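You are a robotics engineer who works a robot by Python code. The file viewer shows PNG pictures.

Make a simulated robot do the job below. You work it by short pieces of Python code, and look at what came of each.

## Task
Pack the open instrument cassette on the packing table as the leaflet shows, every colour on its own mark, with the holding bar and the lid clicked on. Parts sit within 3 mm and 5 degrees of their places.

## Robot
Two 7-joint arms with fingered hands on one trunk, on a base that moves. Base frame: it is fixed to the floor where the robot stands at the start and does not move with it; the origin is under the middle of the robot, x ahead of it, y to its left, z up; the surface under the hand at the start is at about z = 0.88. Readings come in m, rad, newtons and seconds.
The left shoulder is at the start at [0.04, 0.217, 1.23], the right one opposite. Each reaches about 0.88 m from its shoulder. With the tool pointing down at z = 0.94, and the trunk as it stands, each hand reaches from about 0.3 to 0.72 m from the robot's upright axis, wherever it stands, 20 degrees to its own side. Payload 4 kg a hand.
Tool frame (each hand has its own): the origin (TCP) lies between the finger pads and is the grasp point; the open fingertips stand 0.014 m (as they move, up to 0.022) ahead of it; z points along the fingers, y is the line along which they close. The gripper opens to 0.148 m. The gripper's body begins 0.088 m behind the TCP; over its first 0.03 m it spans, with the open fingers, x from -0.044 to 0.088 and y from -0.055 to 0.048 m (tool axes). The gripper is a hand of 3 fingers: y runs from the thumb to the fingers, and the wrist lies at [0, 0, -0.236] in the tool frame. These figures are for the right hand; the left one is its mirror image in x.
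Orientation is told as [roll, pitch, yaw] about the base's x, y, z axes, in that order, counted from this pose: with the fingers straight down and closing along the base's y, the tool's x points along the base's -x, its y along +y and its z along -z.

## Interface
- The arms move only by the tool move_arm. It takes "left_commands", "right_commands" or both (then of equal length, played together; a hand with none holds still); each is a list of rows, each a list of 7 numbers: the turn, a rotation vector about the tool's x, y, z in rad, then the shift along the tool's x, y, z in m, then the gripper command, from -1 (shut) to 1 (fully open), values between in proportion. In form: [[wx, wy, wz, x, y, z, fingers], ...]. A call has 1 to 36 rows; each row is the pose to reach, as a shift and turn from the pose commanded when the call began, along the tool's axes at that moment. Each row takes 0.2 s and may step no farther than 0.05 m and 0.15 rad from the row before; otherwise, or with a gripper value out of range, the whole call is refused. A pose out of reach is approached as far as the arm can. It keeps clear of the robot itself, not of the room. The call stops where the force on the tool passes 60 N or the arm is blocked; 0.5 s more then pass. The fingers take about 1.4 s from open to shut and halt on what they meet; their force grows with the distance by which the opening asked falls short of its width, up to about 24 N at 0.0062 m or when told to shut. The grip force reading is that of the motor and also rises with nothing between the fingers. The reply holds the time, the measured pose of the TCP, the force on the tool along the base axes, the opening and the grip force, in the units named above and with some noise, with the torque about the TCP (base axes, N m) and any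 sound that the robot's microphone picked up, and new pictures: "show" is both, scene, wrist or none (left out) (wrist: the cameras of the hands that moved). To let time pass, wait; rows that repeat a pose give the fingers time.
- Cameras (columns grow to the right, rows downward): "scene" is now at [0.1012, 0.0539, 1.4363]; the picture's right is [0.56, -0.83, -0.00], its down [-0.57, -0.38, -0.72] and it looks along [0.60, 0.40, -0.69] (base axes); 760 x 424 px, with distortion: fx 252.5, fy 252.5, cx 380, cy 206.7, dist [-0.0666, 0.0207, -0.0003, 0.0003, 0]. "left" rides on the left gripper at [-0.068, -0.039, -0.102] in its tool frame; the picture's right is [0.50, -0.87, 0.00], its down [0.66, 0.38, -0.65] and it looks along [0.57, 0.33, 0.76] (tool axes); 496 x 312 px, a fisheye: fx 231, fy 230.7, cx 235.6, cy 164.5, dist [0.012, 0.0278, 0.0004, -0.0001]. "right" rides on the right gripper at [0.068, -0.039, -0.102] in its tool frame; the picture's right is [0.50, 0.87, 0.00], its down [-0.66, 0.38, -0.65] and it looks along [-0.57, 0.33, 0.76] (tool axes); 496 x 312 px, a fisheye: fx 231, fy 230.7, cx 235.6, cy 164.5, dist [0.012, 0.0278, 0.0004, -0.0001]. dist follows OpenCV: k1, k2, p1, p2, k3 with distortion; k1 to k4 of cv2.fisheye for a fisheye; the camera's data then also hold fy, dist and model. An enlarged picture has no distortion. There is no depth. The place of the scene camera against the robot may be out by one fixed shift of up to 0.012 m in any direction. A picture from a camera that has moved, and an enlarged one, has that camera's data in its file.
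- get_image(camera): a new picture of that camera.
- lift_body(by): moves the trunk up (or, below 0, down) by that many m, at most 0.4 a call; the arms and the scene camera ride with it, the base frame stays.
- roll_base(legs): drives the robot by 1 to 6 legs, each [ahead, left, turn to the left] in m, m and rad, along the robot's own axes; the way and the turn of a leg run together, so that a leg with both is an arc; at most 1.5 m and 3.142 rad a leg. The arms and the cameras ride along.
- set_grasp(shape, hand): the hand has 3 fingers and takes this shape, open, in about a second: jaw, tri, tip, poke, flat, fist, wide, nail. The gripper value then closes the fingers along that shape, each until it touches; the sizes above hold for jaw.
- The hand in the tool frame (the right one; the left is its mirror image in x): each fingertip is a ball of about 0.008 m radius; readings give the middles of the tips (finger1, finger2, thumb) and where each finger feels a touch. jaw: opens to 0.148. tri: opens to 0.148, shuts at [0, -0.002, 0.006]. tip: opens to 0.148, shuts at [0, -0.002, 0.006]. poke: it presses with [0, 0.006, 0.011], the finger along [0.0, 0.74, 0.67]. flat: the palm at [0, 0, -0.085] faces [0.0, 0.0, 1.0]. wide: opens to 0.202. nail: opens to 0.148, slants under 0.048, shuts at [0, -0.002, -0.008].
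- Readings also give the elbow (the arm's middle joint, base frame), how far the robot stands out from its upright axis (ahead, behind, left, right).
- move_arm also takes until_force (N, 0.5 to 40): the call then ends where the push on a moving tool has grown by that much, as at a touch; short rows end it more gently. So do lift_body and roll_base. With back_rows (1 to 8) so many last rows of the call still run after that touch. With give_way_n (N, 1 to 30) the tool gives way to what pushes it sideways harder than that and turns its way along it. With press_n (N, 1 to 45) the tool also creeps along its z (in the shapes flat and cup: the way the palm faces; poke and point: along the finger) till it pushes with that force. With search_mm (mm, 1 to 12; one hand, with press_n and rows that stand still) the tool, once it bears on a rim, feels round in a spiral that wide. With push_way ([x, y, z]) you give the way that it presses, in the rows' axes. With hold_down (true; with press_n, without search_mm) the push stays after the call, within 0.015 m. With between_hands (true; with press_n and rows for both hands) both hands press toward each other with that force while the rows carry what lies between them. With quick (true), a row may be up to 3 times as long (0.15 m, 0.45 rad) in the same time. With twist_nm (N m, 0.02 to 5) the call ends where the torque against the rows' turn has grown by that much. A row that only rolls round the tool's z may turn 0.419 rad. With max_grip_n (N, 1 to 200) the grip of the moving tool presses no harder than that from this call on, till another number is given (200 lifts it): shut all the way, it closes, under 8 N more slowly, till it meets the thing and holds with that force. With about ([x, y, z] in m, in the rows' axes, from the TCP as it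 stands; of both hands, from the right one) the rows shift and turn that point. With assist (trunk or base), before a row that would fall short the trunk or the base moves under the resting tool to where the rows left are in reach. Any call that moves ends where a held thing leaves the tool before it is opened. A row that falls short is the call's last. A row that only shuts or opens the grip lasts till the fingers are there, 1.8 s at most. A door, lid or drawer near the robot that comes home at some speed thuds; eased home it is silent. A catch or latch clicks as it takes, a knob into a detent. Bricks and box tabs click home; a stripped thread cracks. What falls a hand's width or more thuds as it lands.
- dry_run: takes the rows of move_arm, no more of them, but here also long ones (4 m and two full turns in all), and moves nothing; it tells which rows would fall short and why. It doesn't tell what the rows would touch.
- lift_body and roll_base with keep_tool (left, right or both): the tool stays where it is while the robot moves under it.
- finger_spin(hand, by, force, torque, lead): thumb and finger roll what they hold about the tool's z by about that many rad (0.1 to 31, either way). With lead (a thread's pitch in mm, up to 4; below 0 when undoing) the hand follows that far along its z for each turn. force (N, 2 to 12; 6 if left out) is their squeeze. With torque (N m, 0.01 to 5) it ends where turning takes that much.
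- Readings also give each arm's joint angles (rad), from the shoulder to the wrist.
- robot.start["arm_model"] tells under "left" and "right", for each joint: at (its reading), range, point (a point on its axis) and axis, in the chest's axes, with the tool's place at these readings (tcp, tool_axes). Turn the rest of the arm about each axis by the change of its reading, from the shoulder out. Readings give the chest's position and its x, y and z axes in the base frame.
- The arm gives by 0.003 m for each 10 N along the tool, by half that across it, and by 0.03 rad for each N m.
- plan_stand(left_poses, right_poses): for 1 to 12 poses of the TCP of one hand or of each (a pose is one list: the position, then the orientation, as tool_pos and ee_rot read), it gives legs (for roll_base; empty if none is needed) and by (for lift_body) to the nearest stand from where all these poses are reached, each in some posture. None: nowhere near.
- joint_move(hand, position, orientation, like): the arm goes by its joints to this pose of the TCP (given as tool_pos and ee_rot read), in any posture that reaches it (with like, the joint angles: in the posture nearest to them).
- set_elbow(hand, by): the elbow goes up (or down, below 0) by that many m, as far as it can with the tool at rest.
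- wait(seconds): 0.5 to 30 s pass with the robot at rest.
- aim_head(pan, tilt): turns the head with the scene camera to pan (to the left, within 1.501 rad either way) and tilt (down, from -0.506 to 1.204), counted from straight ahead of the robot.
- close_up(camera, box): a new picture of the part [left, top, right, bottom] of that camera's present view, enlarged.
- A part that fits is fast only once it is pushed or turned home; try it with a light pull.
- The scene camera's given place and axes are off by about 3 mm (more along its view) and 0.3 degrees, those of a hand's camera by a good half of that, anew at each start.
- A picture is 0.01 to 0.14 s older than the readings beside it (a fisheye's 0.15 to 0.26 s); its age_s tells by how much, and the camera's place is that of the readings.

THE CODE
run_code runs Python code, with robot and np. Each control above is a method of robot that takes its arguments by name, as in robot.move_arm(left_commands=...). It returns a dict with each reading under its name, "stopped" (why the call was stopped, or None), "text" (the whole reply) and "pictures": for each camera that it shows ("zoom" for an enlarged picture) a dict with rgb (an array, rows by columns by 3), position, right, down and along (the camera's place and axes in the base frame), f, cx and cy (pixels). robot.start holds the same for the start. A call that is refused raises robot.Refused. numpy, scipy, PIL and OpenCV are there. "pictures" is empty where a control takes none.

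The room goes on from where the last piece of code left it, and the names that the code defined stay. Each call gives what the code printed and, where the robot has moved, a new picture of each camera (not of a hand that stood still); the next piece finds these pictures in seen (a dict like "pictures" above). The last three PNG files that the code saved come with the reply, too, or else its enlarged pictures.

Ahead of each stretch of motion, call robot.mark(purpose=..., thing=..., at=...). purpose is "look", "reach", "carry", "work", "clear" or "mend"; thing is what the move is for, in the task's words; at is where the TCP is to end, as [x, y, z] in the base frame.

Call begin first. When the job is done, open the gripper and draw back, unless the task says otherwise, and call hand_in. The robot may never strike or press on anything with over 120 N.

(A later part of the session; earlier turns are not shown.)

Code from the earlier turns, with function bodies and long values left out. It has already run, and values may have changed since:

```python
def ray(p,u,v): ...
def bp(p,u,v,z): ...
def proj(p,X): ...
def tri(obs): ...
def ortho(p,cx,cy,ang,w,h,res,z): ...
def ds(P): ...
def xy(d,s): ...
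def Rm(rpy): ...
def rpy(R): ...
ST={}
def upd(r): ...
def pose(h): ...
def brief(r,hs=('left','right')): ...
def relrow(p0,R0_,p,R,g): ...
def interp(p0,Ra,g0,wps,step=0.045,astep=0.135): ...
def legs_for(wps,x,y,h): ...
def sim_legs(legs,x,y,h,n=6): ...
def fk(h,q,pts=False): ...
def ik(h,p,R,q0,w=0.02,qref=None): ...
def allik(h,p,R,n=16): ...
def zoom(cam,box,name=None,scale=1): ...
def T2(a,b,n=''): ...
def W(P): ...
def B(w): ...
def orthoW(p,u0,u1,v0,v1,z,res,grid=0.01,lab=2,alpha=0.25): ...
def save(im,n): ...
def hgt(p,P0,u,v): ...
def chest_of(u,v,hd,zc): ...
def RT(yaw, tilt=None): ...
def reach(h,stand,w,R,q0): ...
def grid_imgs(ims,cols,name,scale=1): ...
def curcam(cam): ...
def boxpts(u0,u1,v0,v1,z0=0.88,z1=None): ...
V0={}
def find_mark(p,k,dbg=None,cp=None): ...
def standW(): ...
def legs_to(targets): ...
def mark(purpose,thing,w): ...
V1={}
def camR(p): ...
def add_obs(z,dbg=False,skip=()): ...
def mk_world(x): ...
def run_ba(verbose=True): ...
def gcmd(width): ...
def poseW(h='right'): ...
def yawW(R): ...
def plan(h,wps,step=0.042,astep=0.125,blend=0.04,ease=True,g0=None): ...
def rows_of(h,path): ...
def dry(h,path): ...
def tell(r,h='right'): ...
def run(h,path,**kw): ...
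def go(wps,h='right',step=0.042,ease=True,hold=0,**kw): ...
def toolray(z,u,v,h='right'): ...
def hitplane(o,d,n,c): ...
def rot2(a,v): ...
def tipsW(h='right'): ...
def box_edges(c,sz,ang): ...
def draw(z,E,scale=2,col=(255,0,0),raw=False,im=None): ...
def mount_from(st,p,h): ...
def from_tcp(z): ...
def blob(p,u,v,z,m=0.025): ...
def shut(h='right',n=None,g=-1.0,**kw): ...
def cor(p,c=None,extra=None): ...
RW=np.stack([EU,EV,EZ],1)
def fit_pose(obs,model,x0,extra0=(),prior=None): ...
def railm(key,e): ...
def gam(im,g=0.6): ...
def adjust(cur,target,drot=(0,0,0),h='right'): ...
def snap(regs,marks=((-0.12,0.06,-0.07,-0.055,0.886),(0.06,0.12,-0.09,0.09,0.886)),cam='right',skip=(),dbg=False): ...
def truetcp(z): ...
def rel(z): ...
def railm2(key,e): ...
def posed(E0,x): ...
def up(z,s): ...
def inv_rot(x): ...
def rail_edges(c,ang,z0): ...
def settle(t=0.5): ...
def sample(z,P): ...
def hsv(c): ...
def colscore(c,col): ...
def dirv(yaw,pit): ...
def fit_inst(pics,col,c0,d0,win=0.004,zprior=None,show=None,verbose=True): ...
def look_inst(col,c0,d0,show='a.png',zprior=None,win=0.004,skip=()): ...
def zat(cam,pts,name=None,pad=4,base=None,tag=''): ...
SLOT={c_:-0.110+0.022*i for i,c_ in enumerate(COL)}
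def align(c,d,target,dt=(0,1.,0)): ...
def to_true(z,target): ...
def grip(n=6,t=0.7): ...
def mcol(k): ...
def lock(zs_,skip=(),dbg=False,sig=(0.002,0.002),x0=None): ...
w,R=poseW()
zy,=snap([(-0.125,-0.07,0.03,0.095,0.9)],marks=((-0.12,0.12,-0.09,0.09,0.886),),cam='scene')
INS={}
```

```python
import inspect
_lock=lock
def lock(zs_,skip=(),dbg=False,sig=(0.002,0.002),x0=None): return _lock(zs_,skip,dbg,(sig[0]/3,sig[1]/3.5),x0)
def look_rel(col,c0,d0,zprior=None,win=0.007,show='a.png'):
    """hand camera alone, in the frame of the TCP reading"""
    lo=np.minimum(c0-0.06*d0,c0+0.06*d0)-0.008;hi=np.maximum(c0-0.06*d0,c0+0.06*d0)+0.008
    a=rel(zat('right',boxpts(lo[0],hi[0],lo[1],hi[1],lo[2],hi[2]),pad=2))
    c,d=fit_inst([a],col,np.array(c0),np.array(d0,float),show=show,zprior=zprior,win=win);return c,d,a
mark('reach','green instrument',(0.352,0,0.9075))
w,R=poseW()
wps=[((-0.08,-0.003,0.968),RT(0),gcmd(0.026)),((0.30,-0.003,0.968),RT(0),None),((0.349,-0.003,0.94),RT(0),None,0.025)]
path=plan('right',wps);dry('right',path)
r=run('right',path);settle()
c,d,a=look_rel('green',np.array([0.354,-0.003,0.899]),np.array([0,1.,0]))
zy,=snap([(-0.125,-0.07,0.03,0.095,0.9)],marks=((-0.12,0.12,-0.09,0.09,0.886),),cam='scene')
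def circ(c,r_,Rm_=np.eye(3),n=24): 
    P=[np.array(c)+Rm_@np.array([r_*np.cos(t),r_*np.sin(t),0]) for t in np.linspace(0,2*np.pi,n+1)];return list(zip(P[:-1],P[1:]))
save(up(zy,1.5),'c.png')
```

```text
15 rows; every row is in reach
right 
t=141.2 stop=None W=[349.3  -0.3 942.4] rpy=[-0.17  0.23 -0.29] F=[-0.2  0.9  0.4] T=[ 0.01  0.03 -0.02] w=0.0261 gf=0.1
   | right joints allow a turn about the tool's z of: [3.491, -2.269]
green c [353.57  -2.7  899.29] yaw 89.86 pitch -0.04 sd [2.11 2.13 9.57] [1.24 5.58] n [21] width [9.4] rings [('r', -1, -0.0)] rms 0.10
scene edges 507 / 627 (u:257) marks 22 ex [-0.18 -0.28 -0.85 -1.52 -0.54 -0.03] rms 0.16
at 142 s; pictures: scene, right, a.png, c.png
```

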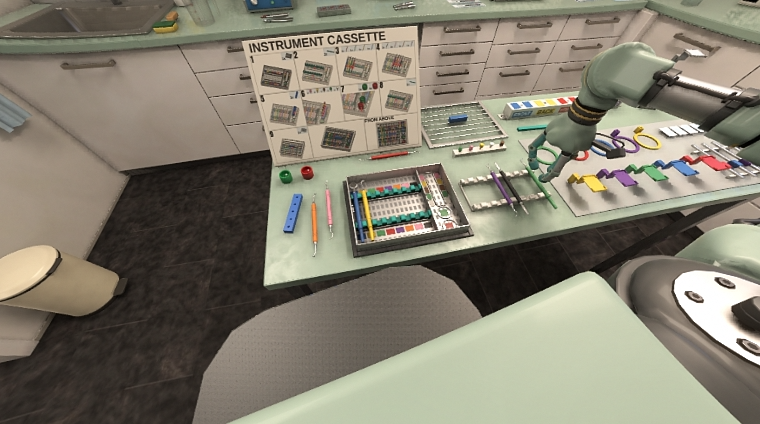

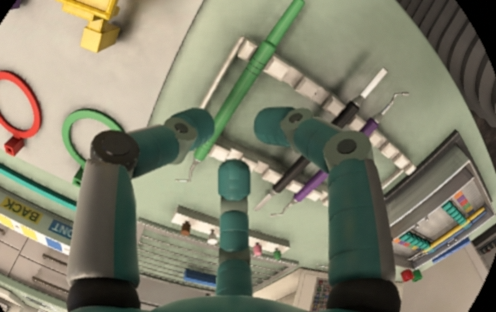

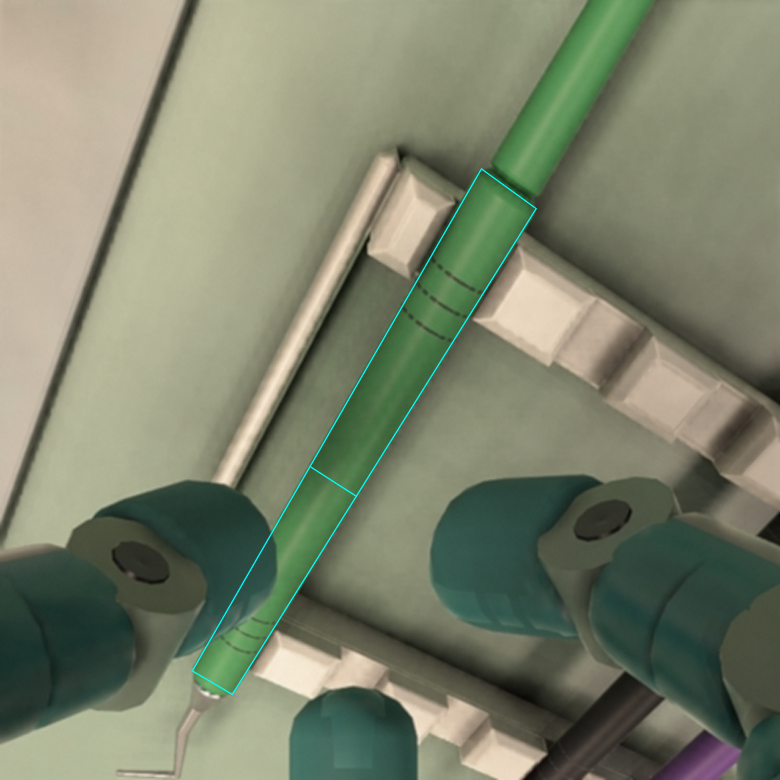

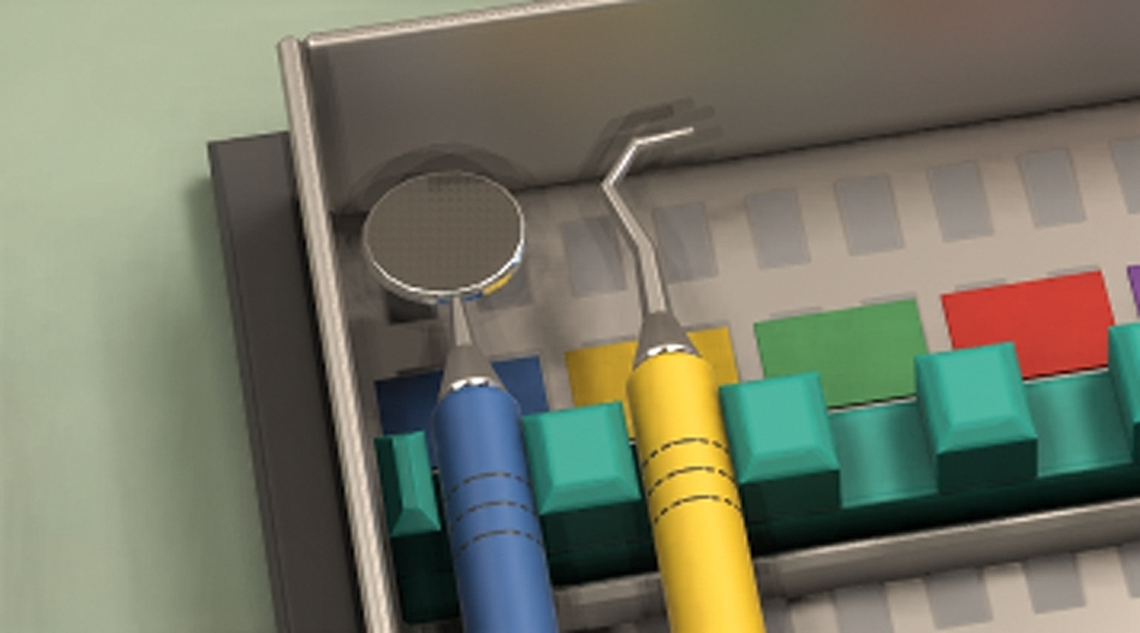

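```python
def pick_at(c,d,yaw,dz=0.0085,off=0.0045,n=6,uf=2.5,tilt=None):
    R=RT(yaw,tilt);t=np.array(c)+RW.T@R@np.array([0,off,-dz])
    r=go([(t+[0,0,0.015],R,None,0.012),(t,R,None,0.005)],until_force=uf);r=grip(n);return r
def held(col,win=0.006,zt=0.0085,**kw):
    w,R=poseW();c,d,a,b=look_inst(col,w+OFFR+RW.T@R@np.array([0,-0.0055,zt]),np.array([0,1.,0]),win=win,**kw)
    t,Rt=truetcp(a);print('in tool',np.round(Rt.T@RW@(c-t)*1000,1),np.round(Rt.T@RW@d,3));return c,d,a,b
OFFR=np.array([0.003,0.0035,-0.0003])
pick_at(c,d,np.degrees(np.arctan2(d[1],d[0]))-90)
mark('carry','green instrument',(-0.0715,0,0.914))
w,R=poseW()
wps=[(w+[0,0,0.012],R,None,0.008),(w+[-0.01,0,0.05],R,None,0.025),((-0.03,-0.003,0.958),RT(0),None),((SLOT['green']-0.0085,-0.003,0.935),RT(0),None,0.02)]
r=go(wps);settle();print(ST['right_fingertips'])
c,d,a,b=held('green')
```

```text
t=143.8 stop=None W=[349.3  -3.4 908.7] rpy=[-0.4  -0.17  0.29] F=[0.2 1.  0.8] T=[0.   0.01 0.03] w=0.0261 gf=0.1
   | right joints allow a turn about the tool's z of: [3.665, -2.269]
t=146.1 stop=None W=[349.   -3.4 909.2] rpy=[-0.4  -0.29  0.29] F=[-0.4 -0.5  0.7] T=[0.03 0.   0.02] w=0.0069 gf=5.1
   | right_mean force: [-0.04, -0.22, 1.43]
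   | right_touch: [-, -, [0.0003, -0.0096, 0.0089]]
   tips [[0.0058, 0.0038, 0.006], [-0.0057, 0.0035, 0.0061], [0.0006, -0.0158, 0.0059]]
t=147.3 stop=stopped in row 5 (right hand): the held thing left the tool; the commanded pose is now the measured one W=[345.3  -4.8 927. ] rpy=[-0.4  -0.17  0.4 ] F=[0.5 0.7 0.5] T=[0.01 0.04 0.03] w=0.0000 gf=0.1
   | right joints allow a turn about the tool's z of: [3.491, -2.269]
   | stopped in row 5 (right hand): the held thing left the tool; the commanded pose is now the measured one
[[0.0063, 0.0031, 0.0067], [-0.0062, 0.0038, 0.0063], [-0.0004, -0.0081, 0.0056]]
right edges 349 / 407 (u:60) marks 10 ex [-1.78  1.39  2.42 -0.48  1.81  2.32] rms 0.11
tcp by marks [349.93  -0.53 926.8 ] reading [345.17  -4.92 927.1 ]
scene edges 505 / 621 (u:253) marks 22 ex [-0.27 -0.4  -0.86 -1.66 -0.42 -0.03] rms 0.17
green c [353.73  -1.37 918.34] yaw 90.00 pitch 0.00 sd [10. 10. 10.] [5.73 5.73] n [0, 0] width [0.0, 0.0] rings [] rms 0.00
in tool [ 0.9 -3.8  8.5] [-1.    -0.005  0.003]
at 148 s; pictures: scene, right, a.png
```

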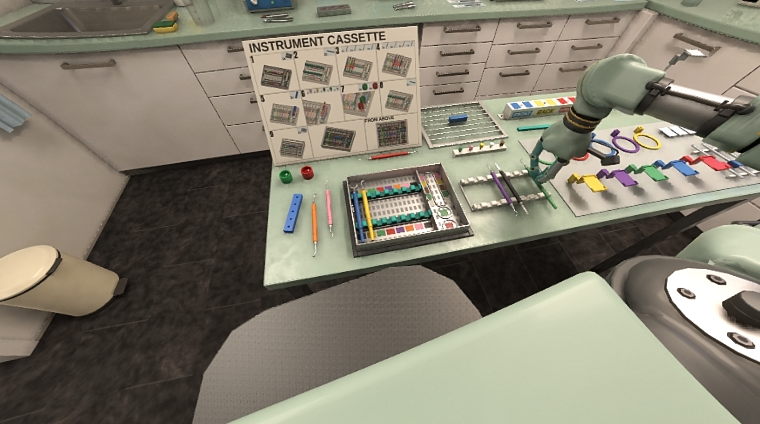

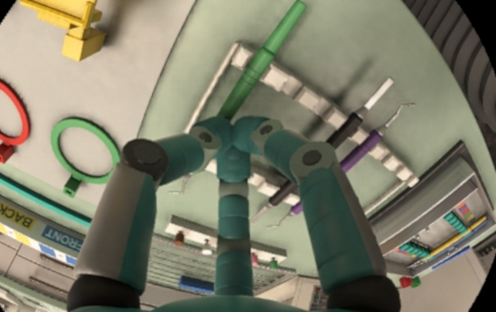

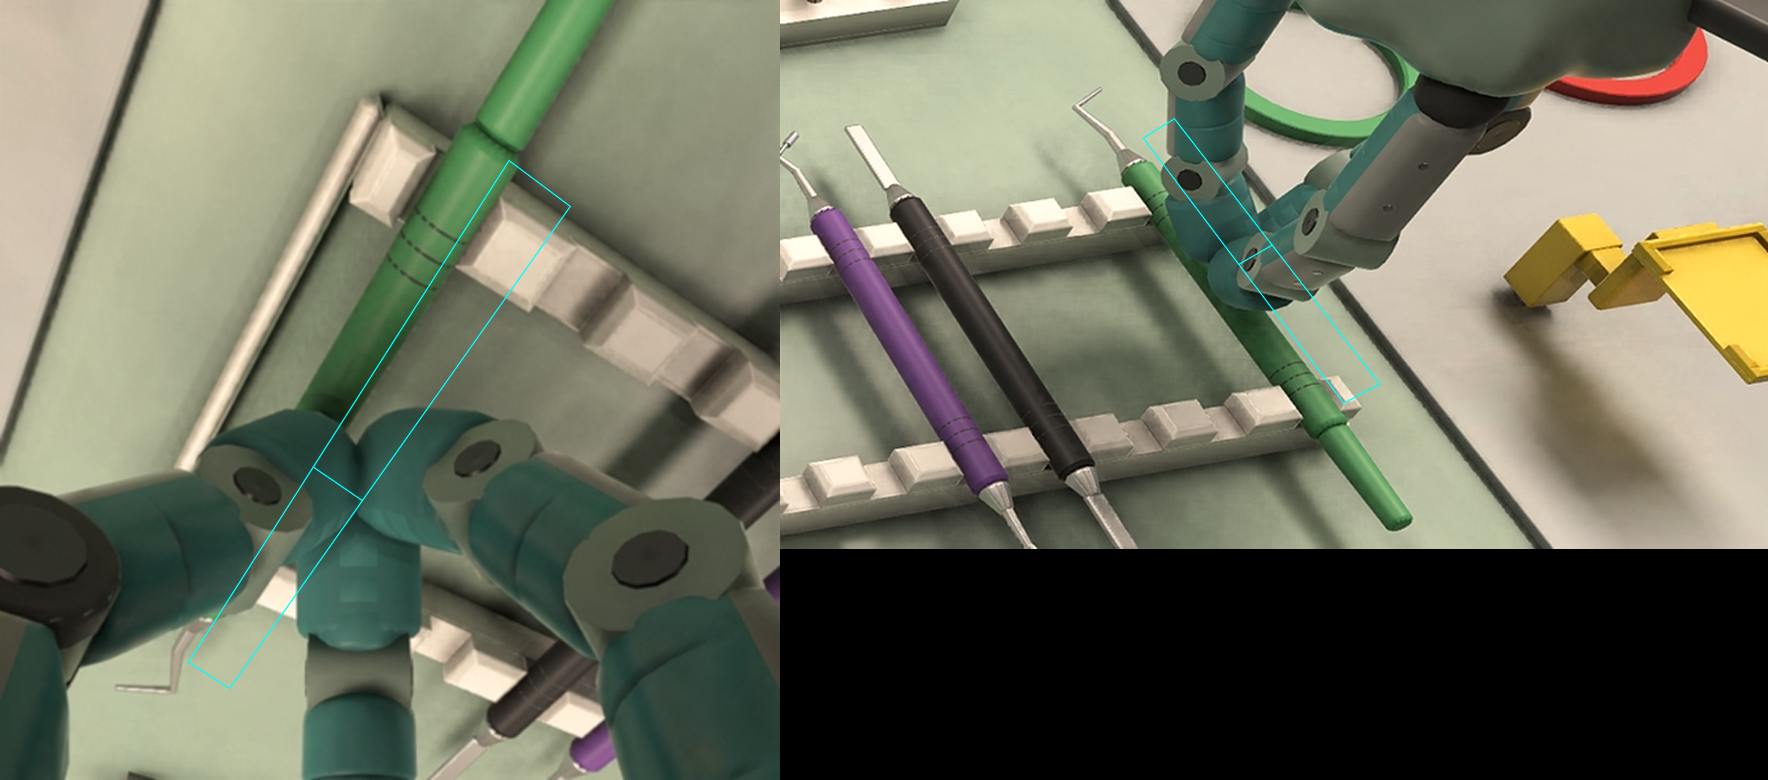

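```python
mark('mend','green instrument',(0.352,0,0.9055))
w,R=poseW()
r=go([(w+[0.003,0.001,0],R,gcmd(0.026))],ease=False,hold=1)
c,d,a=look_rel('green',np.array([0.353,-0.003,0.899]),np.array([0,1.,0]),zprior=0.899)
t=c+np.array([-0.0045,0,0.0055])
r=go([(t+[0,0,0.012],R,None,0.008),(t,R,None,0.004)],until_force=2.5);r=grip(7)
```

```text
t=148.8 stop=None W=[348.1  -3.  928.4] rpy=[-0.4  -0.29  0.29] F=[ 0.5 -0.   0.4] T=[-0.01 -0.02  0.01] w=0.0241 gf=0.0
   | right joints allow a turn about the tool's z of: [3.491, -2.269]
green c [352.87  -2.7  898.93] yaw 89.96 pitch -0.03 sd [0.14 0.22 0.28] [0.24 0.17] n [17] width [9.15] rings [('r', -1, -0.3), ('r', 1, 0.4)] rms 0.17
t=150.6 stop=None W=[348.6  -3.5 904.3] rpy=[-0.4  -0.17  0.4 ] F=[ 0.5  0.6 -0.2] T=[ 0.02 -0.01  0.01] w=0.0246 gf=0.0
   | right joints allow a turn about the tool's z of: [3.665, -2.269]
t=152.5 stop=None W=[348.6  -3.4 904.2] rpy=[-0.4  -0.29  0.29] F=[0.2 0.1 0.4] T=[ 0.   -0.03 -0.01] w=0.0092 gf=7.4
   | right_mean force: [-0.35, 0.33, -0.09]
   | right_touch: [[0.0027, 0.0019, 0.005], [-0.0044, 0.0025, 0.0051], [-0.0002, -0.0103, 0.0059]]
   tips [[0.0061, 0.0062, 0.0048], [-0.0066, 0.0047, 0.0051], [0.0006, -0.0167, 0.0056]]
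at 153 s; pictures: scene, right, a.png
```

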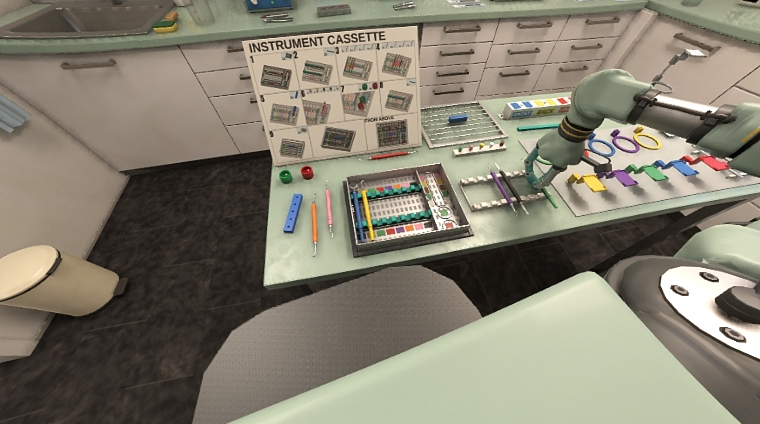

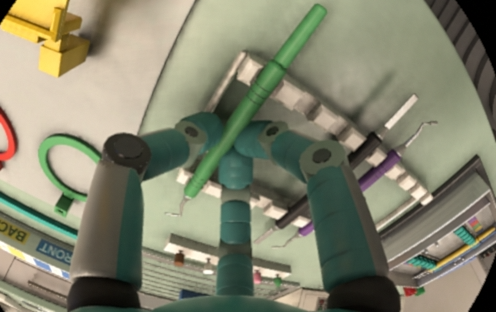

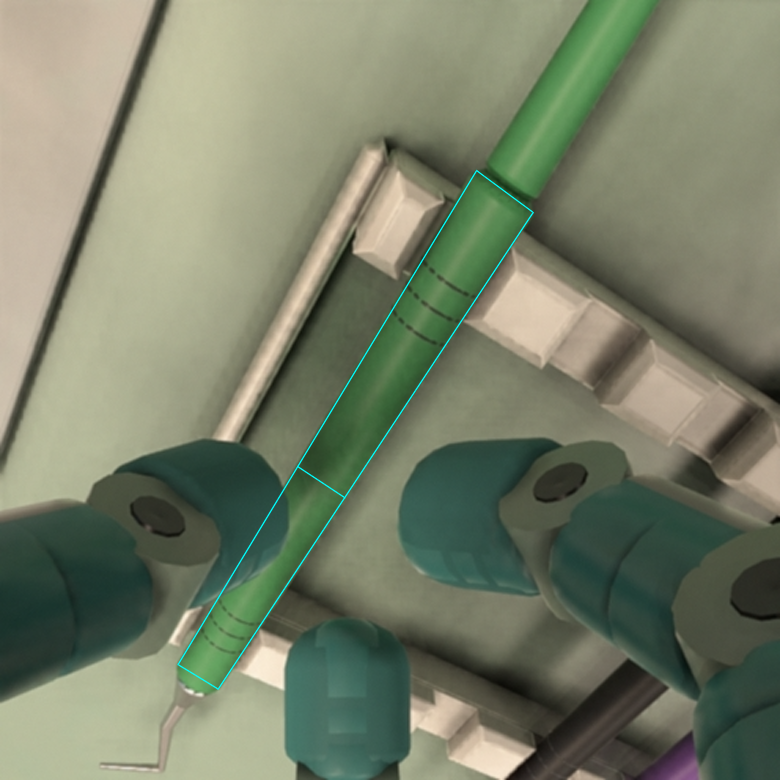

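```python
mark('carry','green instrument',(-0.0715,0,0.912))
w,R=poseW()
wps=[(w+[0,0,0.018],R,None,0.008),(w+[0,0,0.05],R,None,0.025),((-0.03,-0.003,0.955),RT(0),None),((SLOT['green']-0.0085,-0.003,0.928),RT(0),None,0.02)]
r=go(wps);settle();print(ST['right_fingertips'])
if not r['stopped']: c,d,a,b=held('green',zt=0.0055)
```

```text
t=157.3 stop=None W=[-72.3  -2.6 927. ] rpy=[-0.06  0.17  0.17] F=[-1.1 -0.2 -0.9] T=[-0.01  0.01  0.03] w=0.0091 gf=6.9
   | right_touch: [[0.0019, 0.003, 0.0049], [-0.0043, 0.0015, 0.0049], [0.0, -0.0106, 0.0065]]
   | right joints allow a turn about the tool's z of: [2.793, -4.189]
[[0.0062, 0.005, 0.0059], [-0.0066, 0.0047, 0.0051], [0.0006, -0.0167, 0.0056]]
right edges 421 / 447 (u:200) marks 18 ex [-1.85  1.82  1.27  4.23  1.4   1.4 ] rms 0.14
tcp by marks [-70.32   1.27 927.46] reading [-73.31  -2.71 928.2 ]
scene edges 403 / 516 (u:215) marks 19 ex [-0.33 -0.17 -0.8  -1.33 -0.33  0.01] rms 0.16
green c [-65.25   1.17 923.81] yaw 90.29 pitch -3.16 sd [0.15 0.34 0.5 ] [0.18 0.45] n [22, 14] width [9.1, 9.05] rings [('r', -1, -0.7), ('r', 1, 0.5), ('s', -1, 0.6), ('s', 1, 0.1)] rms 0.45
in tool [ 0.1 -5.1  3.6] [-0.999 -0.001  0.049]
at 158 s; pictures: scene, right, a.png
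```

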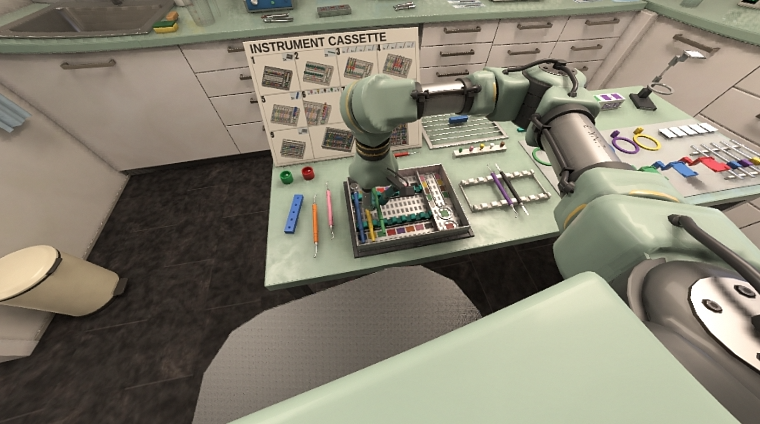

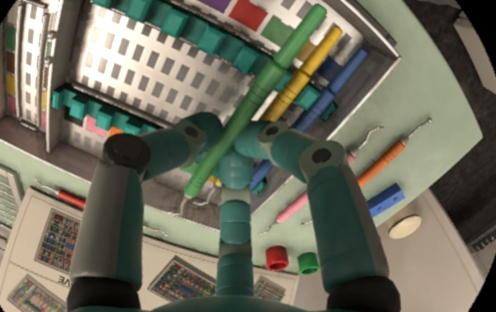

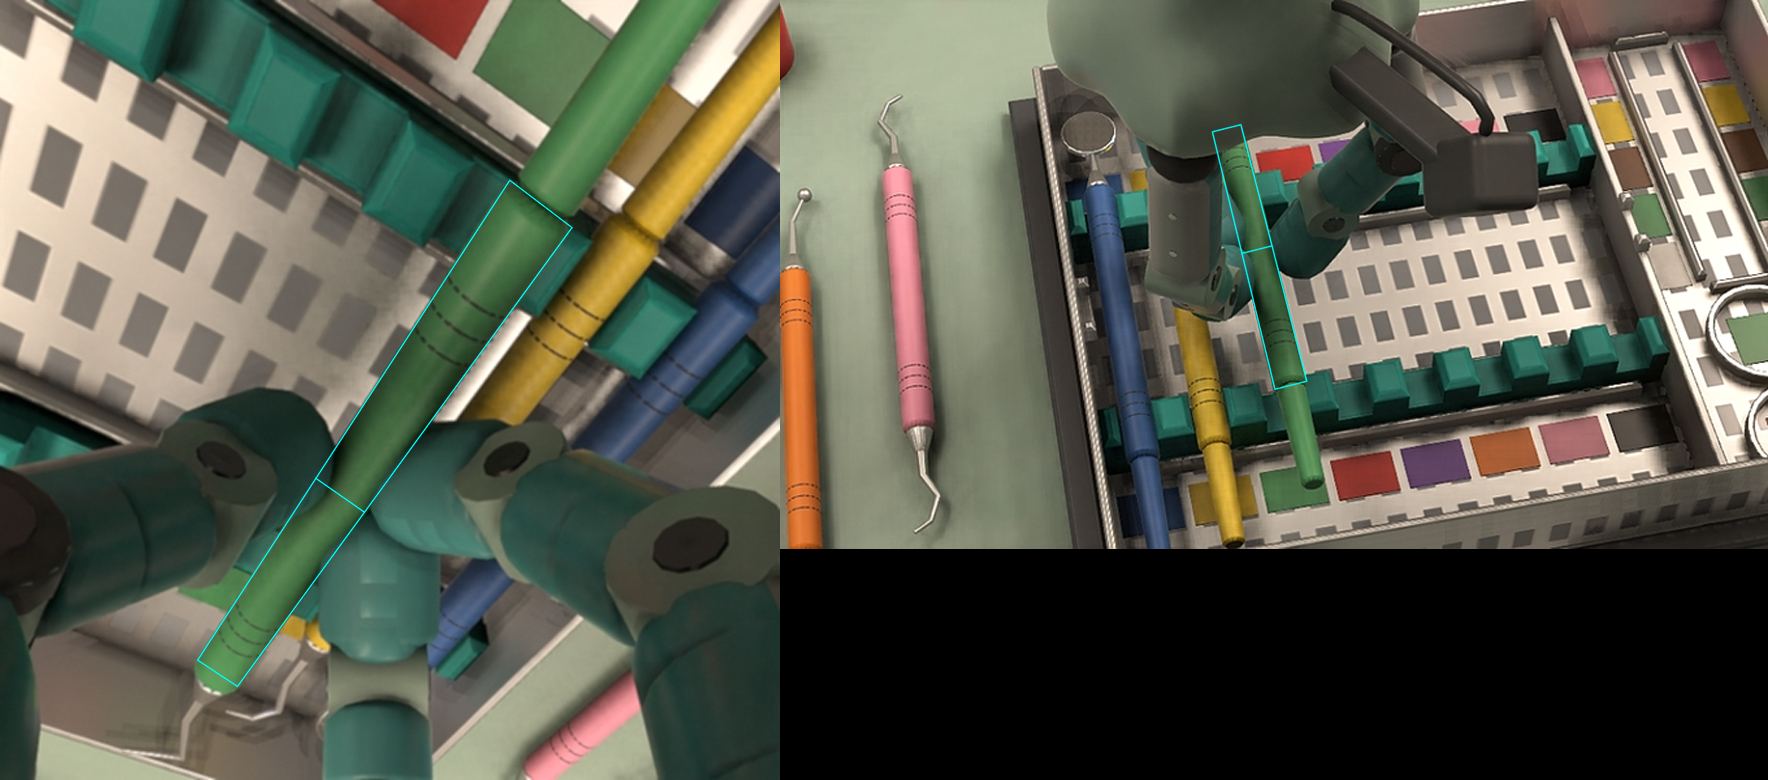

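```python
def level(d,k=0.0): 
    d=np.array(d);d[2]*=k;return d/np.linalg.norm(d)
c1=c.copy();c1[2]-=0.001;c1[0]-=0.0002
w1,Rn=align(c1,level(d,0.2),(SLOT['green'],0,0.914));w2,_=align(c1,level(d,0.2),(SLOT['green'],0,0.9055))
r=go([(w1,Rn,None,0.005),(w2,Rn,None,0.003)],until_force=1.5);settle()
c,d,a,b=look_inst('green',np.array([SLOT['green'],0,0.907]),np.array([0,1.,0]))
```

```text
t=159.7 stop=None W=[-73.7  -3.5 911.1] rpy=[-0.17 -0.46 -0.17] F=[ 0.1 -0.4 -0.8] T=[ 0.01 -0.    0.04] w=0.0091 gf=6.9
   | right_touch: [[0.0036, 0.002, 0.0058], [-0.0038, 0.0023, 0.0053], [0.0, -0.01, 0.0059]]
   | right joints allow a turn about the tool's z of: [2.618, -4.189]
right edges 400 / 423 (u:179) marks 18 ex [-2.39  0.03  0.72  4.08  3.9   0.94] rms 0.12
tcp by marks [-70.07  -0.03 910.41] reading [-73.64  -3.55 911.  ]
scene edges 379 / 484 (u:202) marks 18 ex [-0.18 -0.45 -0.9  -1.78 -0.6   0.1 ] rms 0.16
green c [-64.97  -0.04 906.68] yaw 89.72 pitch -2.96 sd [0.17 0.37 0.59] [0.2 0.5] n [27, 8] width [9.1, 9.17] rings [('r', -1, -0.3), ('r', 1, 0.2), ('s', -1, 0.3)] rms 0.38
at 160 s; pictures: scene, right, a.png
```

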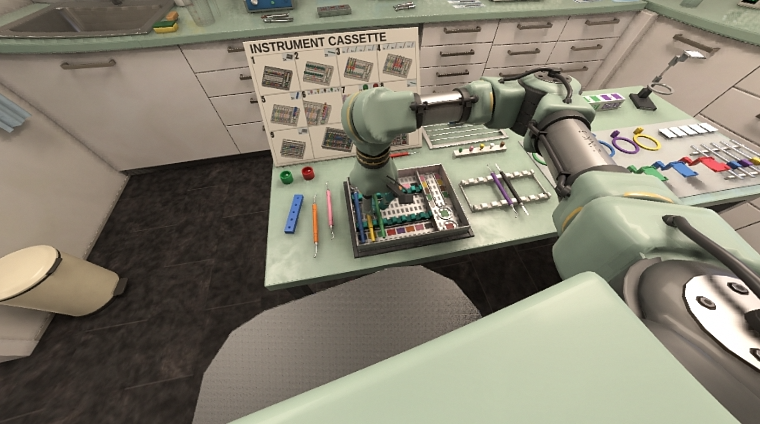

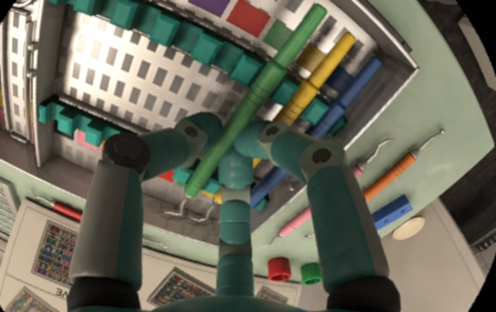

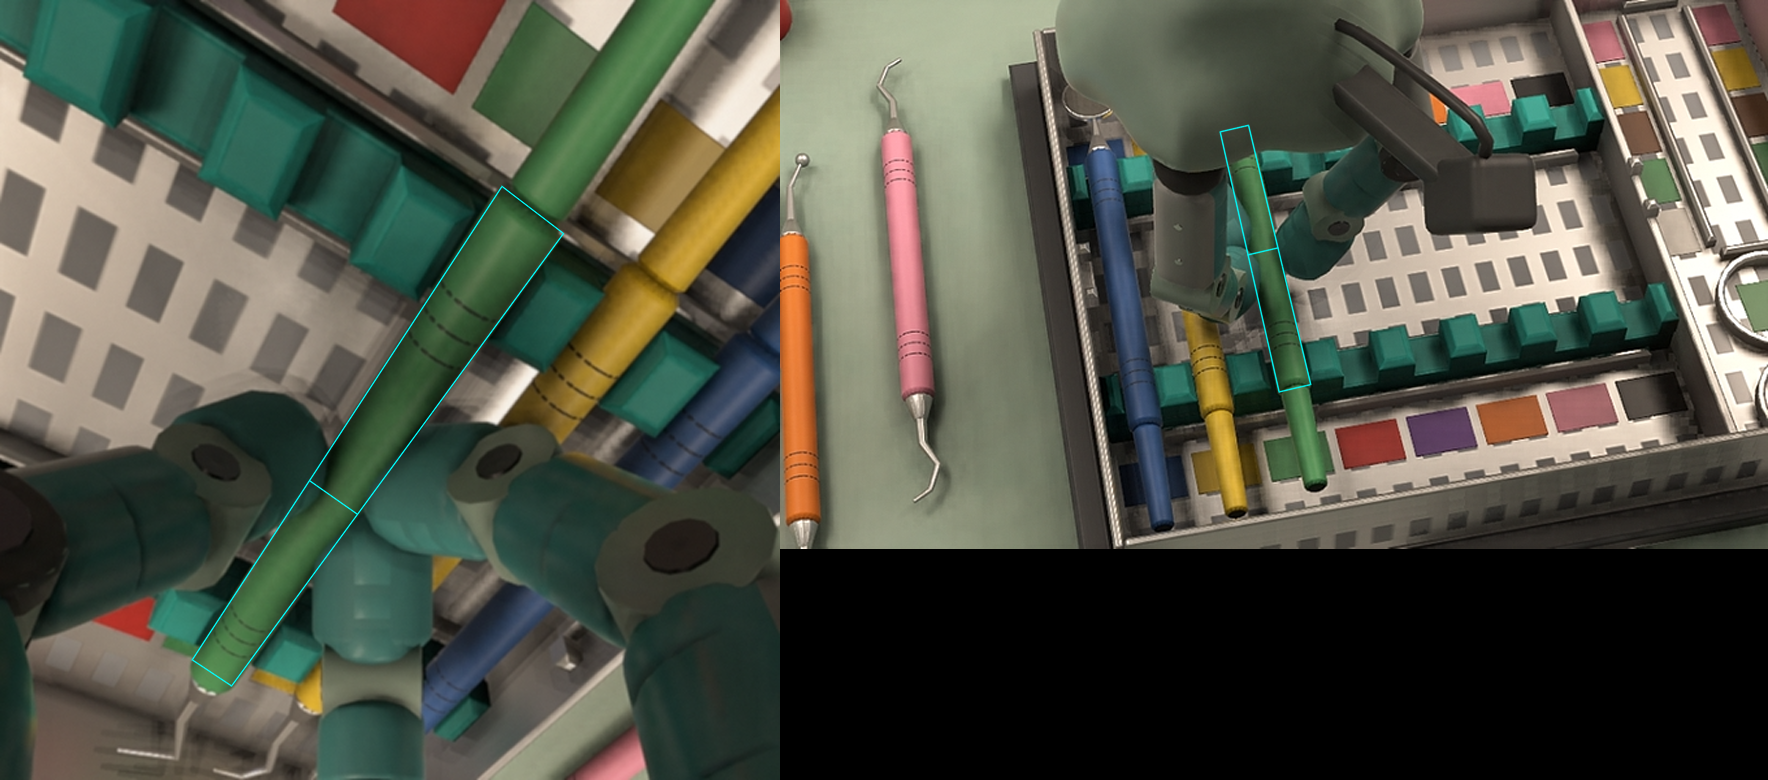

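```python
def release(width=0.019,shift=(0.0005,0,0),up_=0.035):
    w,R=poseW()
    r=go([(w,R,gcmd(width))],ease=False,hold=0);print('   tips',ST['right_fingertips'])
    r=go([(w+np.array(shift)+[0,0,0.012],R,None,0.006),(w+np.array(shift)+[0,0,up_],R,None,0.02)]);return r
def check(cols,show='b.png',zs=None):
    z,=snap([(-0.125,0.125,-0.095,0.095,0.886,0.91)],marks=((-0.12,0.12,-0.09,0.09,0.886),),cam='scene')
    for col in cols: fit_inst([z],col,np.array([SLOT[col],0,0.9]),np.array([0,1.,0]),zprior=0.9)
    save(up(z,2),show);return z
mark('clear','green instrument',(-0.07,0,0.945))
release()
mark('reach','red instrument',(0.006,0.172,0.895))
wps=[((-0.045,0.04,0.965),RT(30),None),((0.0,0.15,0.96),RT(82),gcmd(0.019)),((0.003,0.168,0.93),RT(90.5),None,0.02)]
r=go(wps);settle()
z=check(['blue','yellow','green'])
c,d,a,b=look_inst('red',np.array([0.006,0.178,0.886]),-dirv(np.radians(0.5),0),zprior=0.8863)
```

```text
t=161.4 stop=None W=[-73.5  -3.5 911.2] rpy=[-0.17 -0.46 -0.17] F=[ 1.5 -0.2 -0.1] T=[ 0.    0.   -0.01] w=0.0169 gf=0.2
   | right_mean force: [-0.21, 0.42, -0.01]
   | right_touch: [[0.0114, 0.0135, 0.0094], -, -]
   | right joints allow a turn about the tool's z of: [2.618, -4.189]
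   tips [[0.0094, 0.0068, 0.0042], [-0.0116, 0.0078, 0.004], [0.0009, -0.0191, 0.0054]]
t=163.2 stop=None W=[-73.9  -2.7 947.5] rpy=[-0.17 -0.46 -0.17] F=[-0.   0.3 -0.1] T=[ 0.02 -0.01 -0.02] w=0.0201 gf=0.0
   | right joints allow a turn about the tool's z of: [2.967, -4.189]
t=166.7 stop=None W=[  1.9 167.1 927.6] rpy=[ 0.29 -0.17 90.36] F=[-0.1  0.5  0. ] T=[ 0.02 -0.01 -0.01] w=0.0201 gf=0.2
   | right joints allow a turn about the tool's z of: [5.061, -1.745]
scene edges 512 / 618 (u:255) marks 22 ex [-0.4   0.18 -0.77 -0.75 -0.28  0.08] rms 0.17
blue c [-110.06    0.22  899.98] yaw 89.95 pitch -0.04 sd [0.13 0.64 0.3 ] [0.3  0.18] n [39] width [9.65] rings [('s', -1, -1.0), ('s', 1, 1.1)] rms 0.10
yellow c [-88.58   0.67 899.98] yaw 89.96 pitch -0.04 sd [0.15 0.64 0.3 ] [0.29 0.18] n [29] width [10.0] rings [('s', -1, -1.0), ('s', 1, 1.1)] rms 0.13
green c [-66.63  -0.07 899.98] yaw 89.79 pitch -0.04 sd [0.13 0.64 0.3 ] [0.28 0.18] n [42] width [9.15] rings [('s', -1, -1.0), ('s', 1, 1.1)] rms 0.23
right edges 321 / 393 (u:226) marks 15 ex [ 2.71 -2.01 -0.51  1.43 -2.27 -2.43] rms 0.16
tcp by marks [  3.75 168.3  927.51] reading [  1.89 167.03 927.6 ]
scene edges 505 / 613 (u:255) marks 22 ex [-0.35  0.19 -0.77 -0.73 -0.36  0.11] rms 0.17
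red c [  5.59 177.37 886.65] yaw -179.19 pitch 0.01 sd [0.26 0.1  0.22] [0.22 0.16] n [30, 23] width [9.62, 9.6] rings [('r', -1, -0.9), ('s', -1, 0.4), ('s', 1, 3.3)] rms 0.36
at 167 s; pictures: scene, right, b.png, a.png
```

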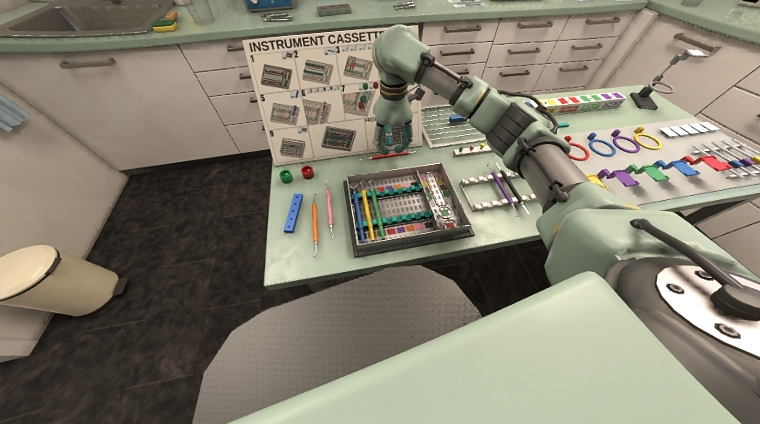

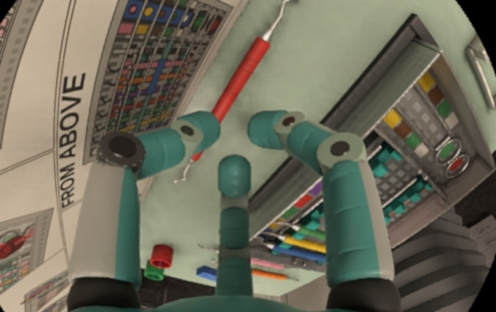

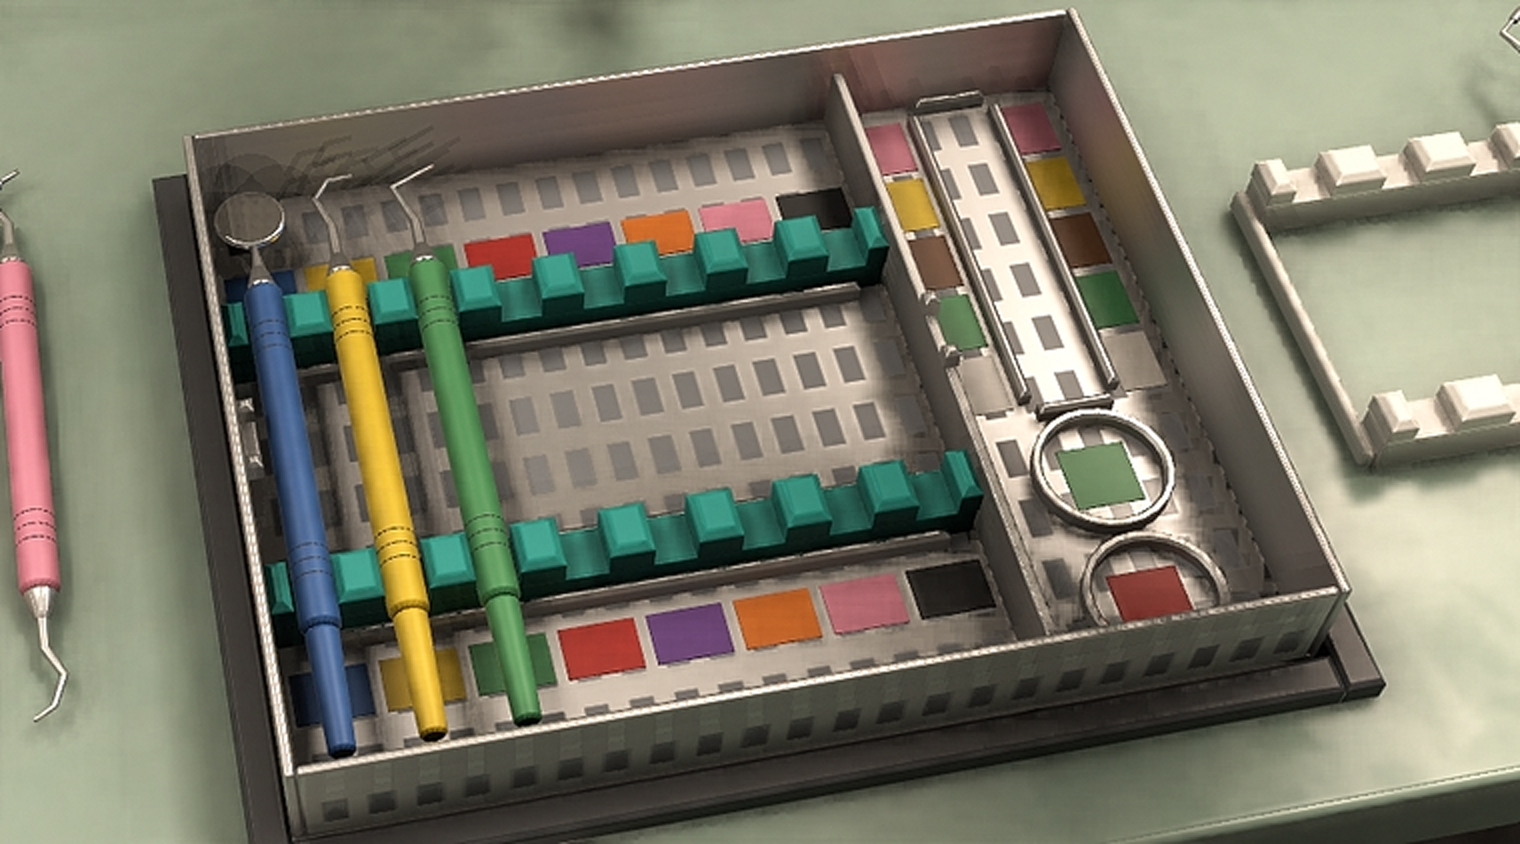

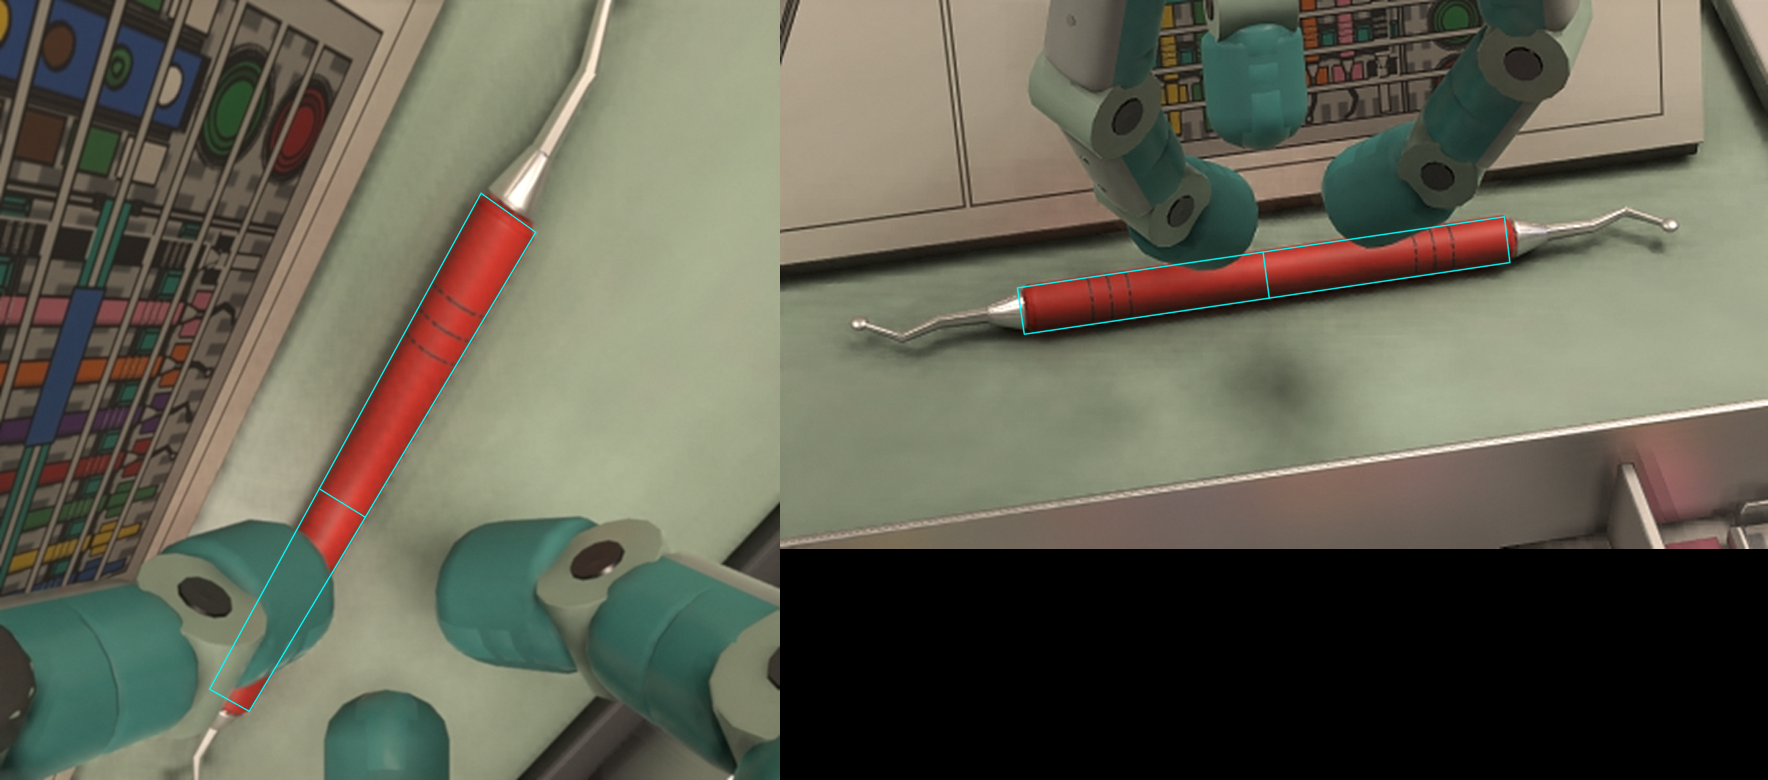

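```python
RINGS=0.0346
zleaf=zoom('right',[80,0,215,150]);save(up(zleaf,2.2),'c.png')
R1=RT(90.8)
w1=to_true(a,(0.0056,0.1710,0.912));w2=to_true(a,(0.0056,0.1712,0.892))
r=go([(w1,R1,None,0.01),(w2,R1,None,0.004)],until_force=2);print(w2)
if poseW()[0][2]<w2[2]+0.0035: r=grip(6)
```

```text
t=169.8 stop=stopped in row 9 (right hand): the force on the tool changed by as much as was asked; the commanded pose now lies on the row's line, as far along as the tool got W=[  5.4 169.9 895.7] rpy=[-0.34  0.17 90.7 ] F=[ 0.2 -0.1  1.4] T=[-0.   -0.01  0.03] w=0.0178 gf=0.0
   | right_touch: [[0.0124, 0.0095, 0.0154], -, [-0.001, -0.0178, 0.0152]]
   | right joints allow a turn about the tool's z of: [4.712, -1.745]
   | stopped in row 9 (right hand): the force on the tool changed by as much as was asked; the commanded pose now lies on the row's line, as far along as the tool got
[0.0037 0.1699 0.8921]
at 170 s; pictures: scene, right, c.png
```

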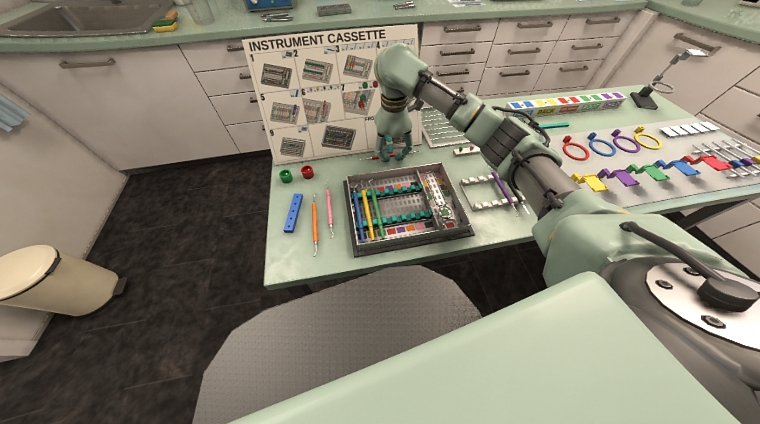

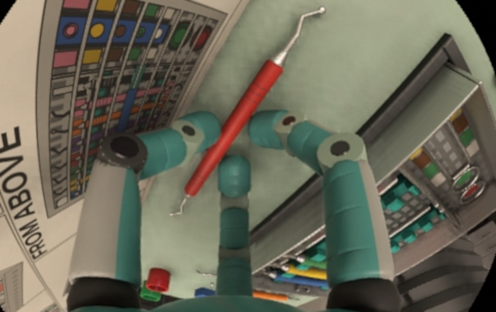

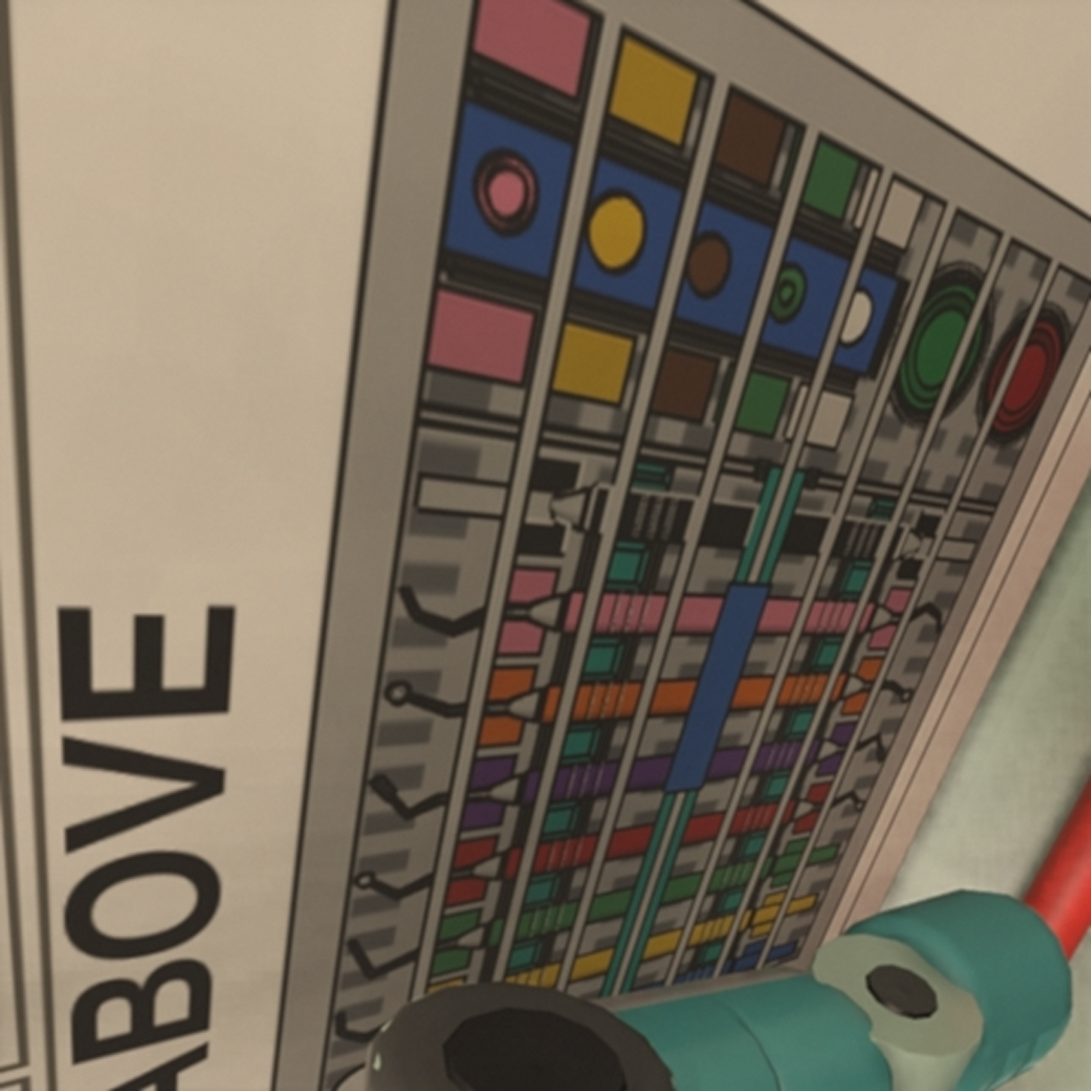

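```python
r=grip(6)
if ST['right_width']>0.005:
    mark('carry','red instrument',(-0.0495,0,0.914))
    w,R=poseW()
    wps=[(w+[0,-0.001,0.015],R,None,0.008),(w+[0,-0.008,0.065],R,None,0.025),((-0.02,0.06,0.965),RT(42),None),((SLOT['red']-0.0085,-0.003,0.94),RT(0),None)]
    r=go(wps);settle();print(ST['right_fingertips'])
    if not r['stopped']: c,d,a,b=held('red')
```

```text
t=171.3 stop=None W=[  5.1 170.  896. ] rpy=[-0.23  0.17 90.7 ] F=[-0.3  0.5  3.2] T=[0.05 0.01 0.01] w=0.0058 gf=5.3
   | right_mean force: [-0.04, 0.23, 2.77]
   | right_touch: [[0.0039, 0.0021, 0.0061], [-0.0045, 0.0017, 0.0069], [-0.0003, -0.0116, 0.0102]]
   tips [[0.0066, 0.0048, 0.0059], [-0.0071, 0.0052, 0.0058], [0.0001, -0.0156, 0.0068]]
t=175.7 stop=None W=[-52.7  -3.  940.2] rpy=[0.23 0.17 0.29] F=[-0.2 -0.6 -0.6] T=[-0.05  0.    0.01] w=0.0049 gf=4.9
   | right_touch: [-, -, [-0.0001, -0.0097, 0.0092]]
   | right joints allow a turn about the tool's z of: [2.967, -4.189]
[[0.0057, 0.0035, 0.0059], [-0.0064, 0.0045, 0.0059], [-0.001, -0.0136, 0.0056]]
right edges 346 / 393 (u:124) marks 19 ex [-2.43  0.27  0.98  0.29  2.95  1.72] rms 0.12
tcp by marks [-48.47  -0.32 938.92] reading [-52.67  -3.02 940.3 ]
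scene edges 355 / 434 (u:194) marks 20 ex [-0.09 -0.08 -0.85 -1.15 -0.69  0.19] rms 0.16
red c [-43.76   1.06 928.8 ] yaw 90.25 pitch -1.12 sd [0.11 0.25 0.36] [0.15 0.37] n [32, 17] width [9.5, 9.4] rings [('r', -1, -0.1), ('r', 1, 0.0), ('s', -1, 0.3)] rms 0.22
in tool [-1.4 -4.8 10.1] [-1.    -0.003  0.015]
at 176 s; pictures: scene, right, a.png
```

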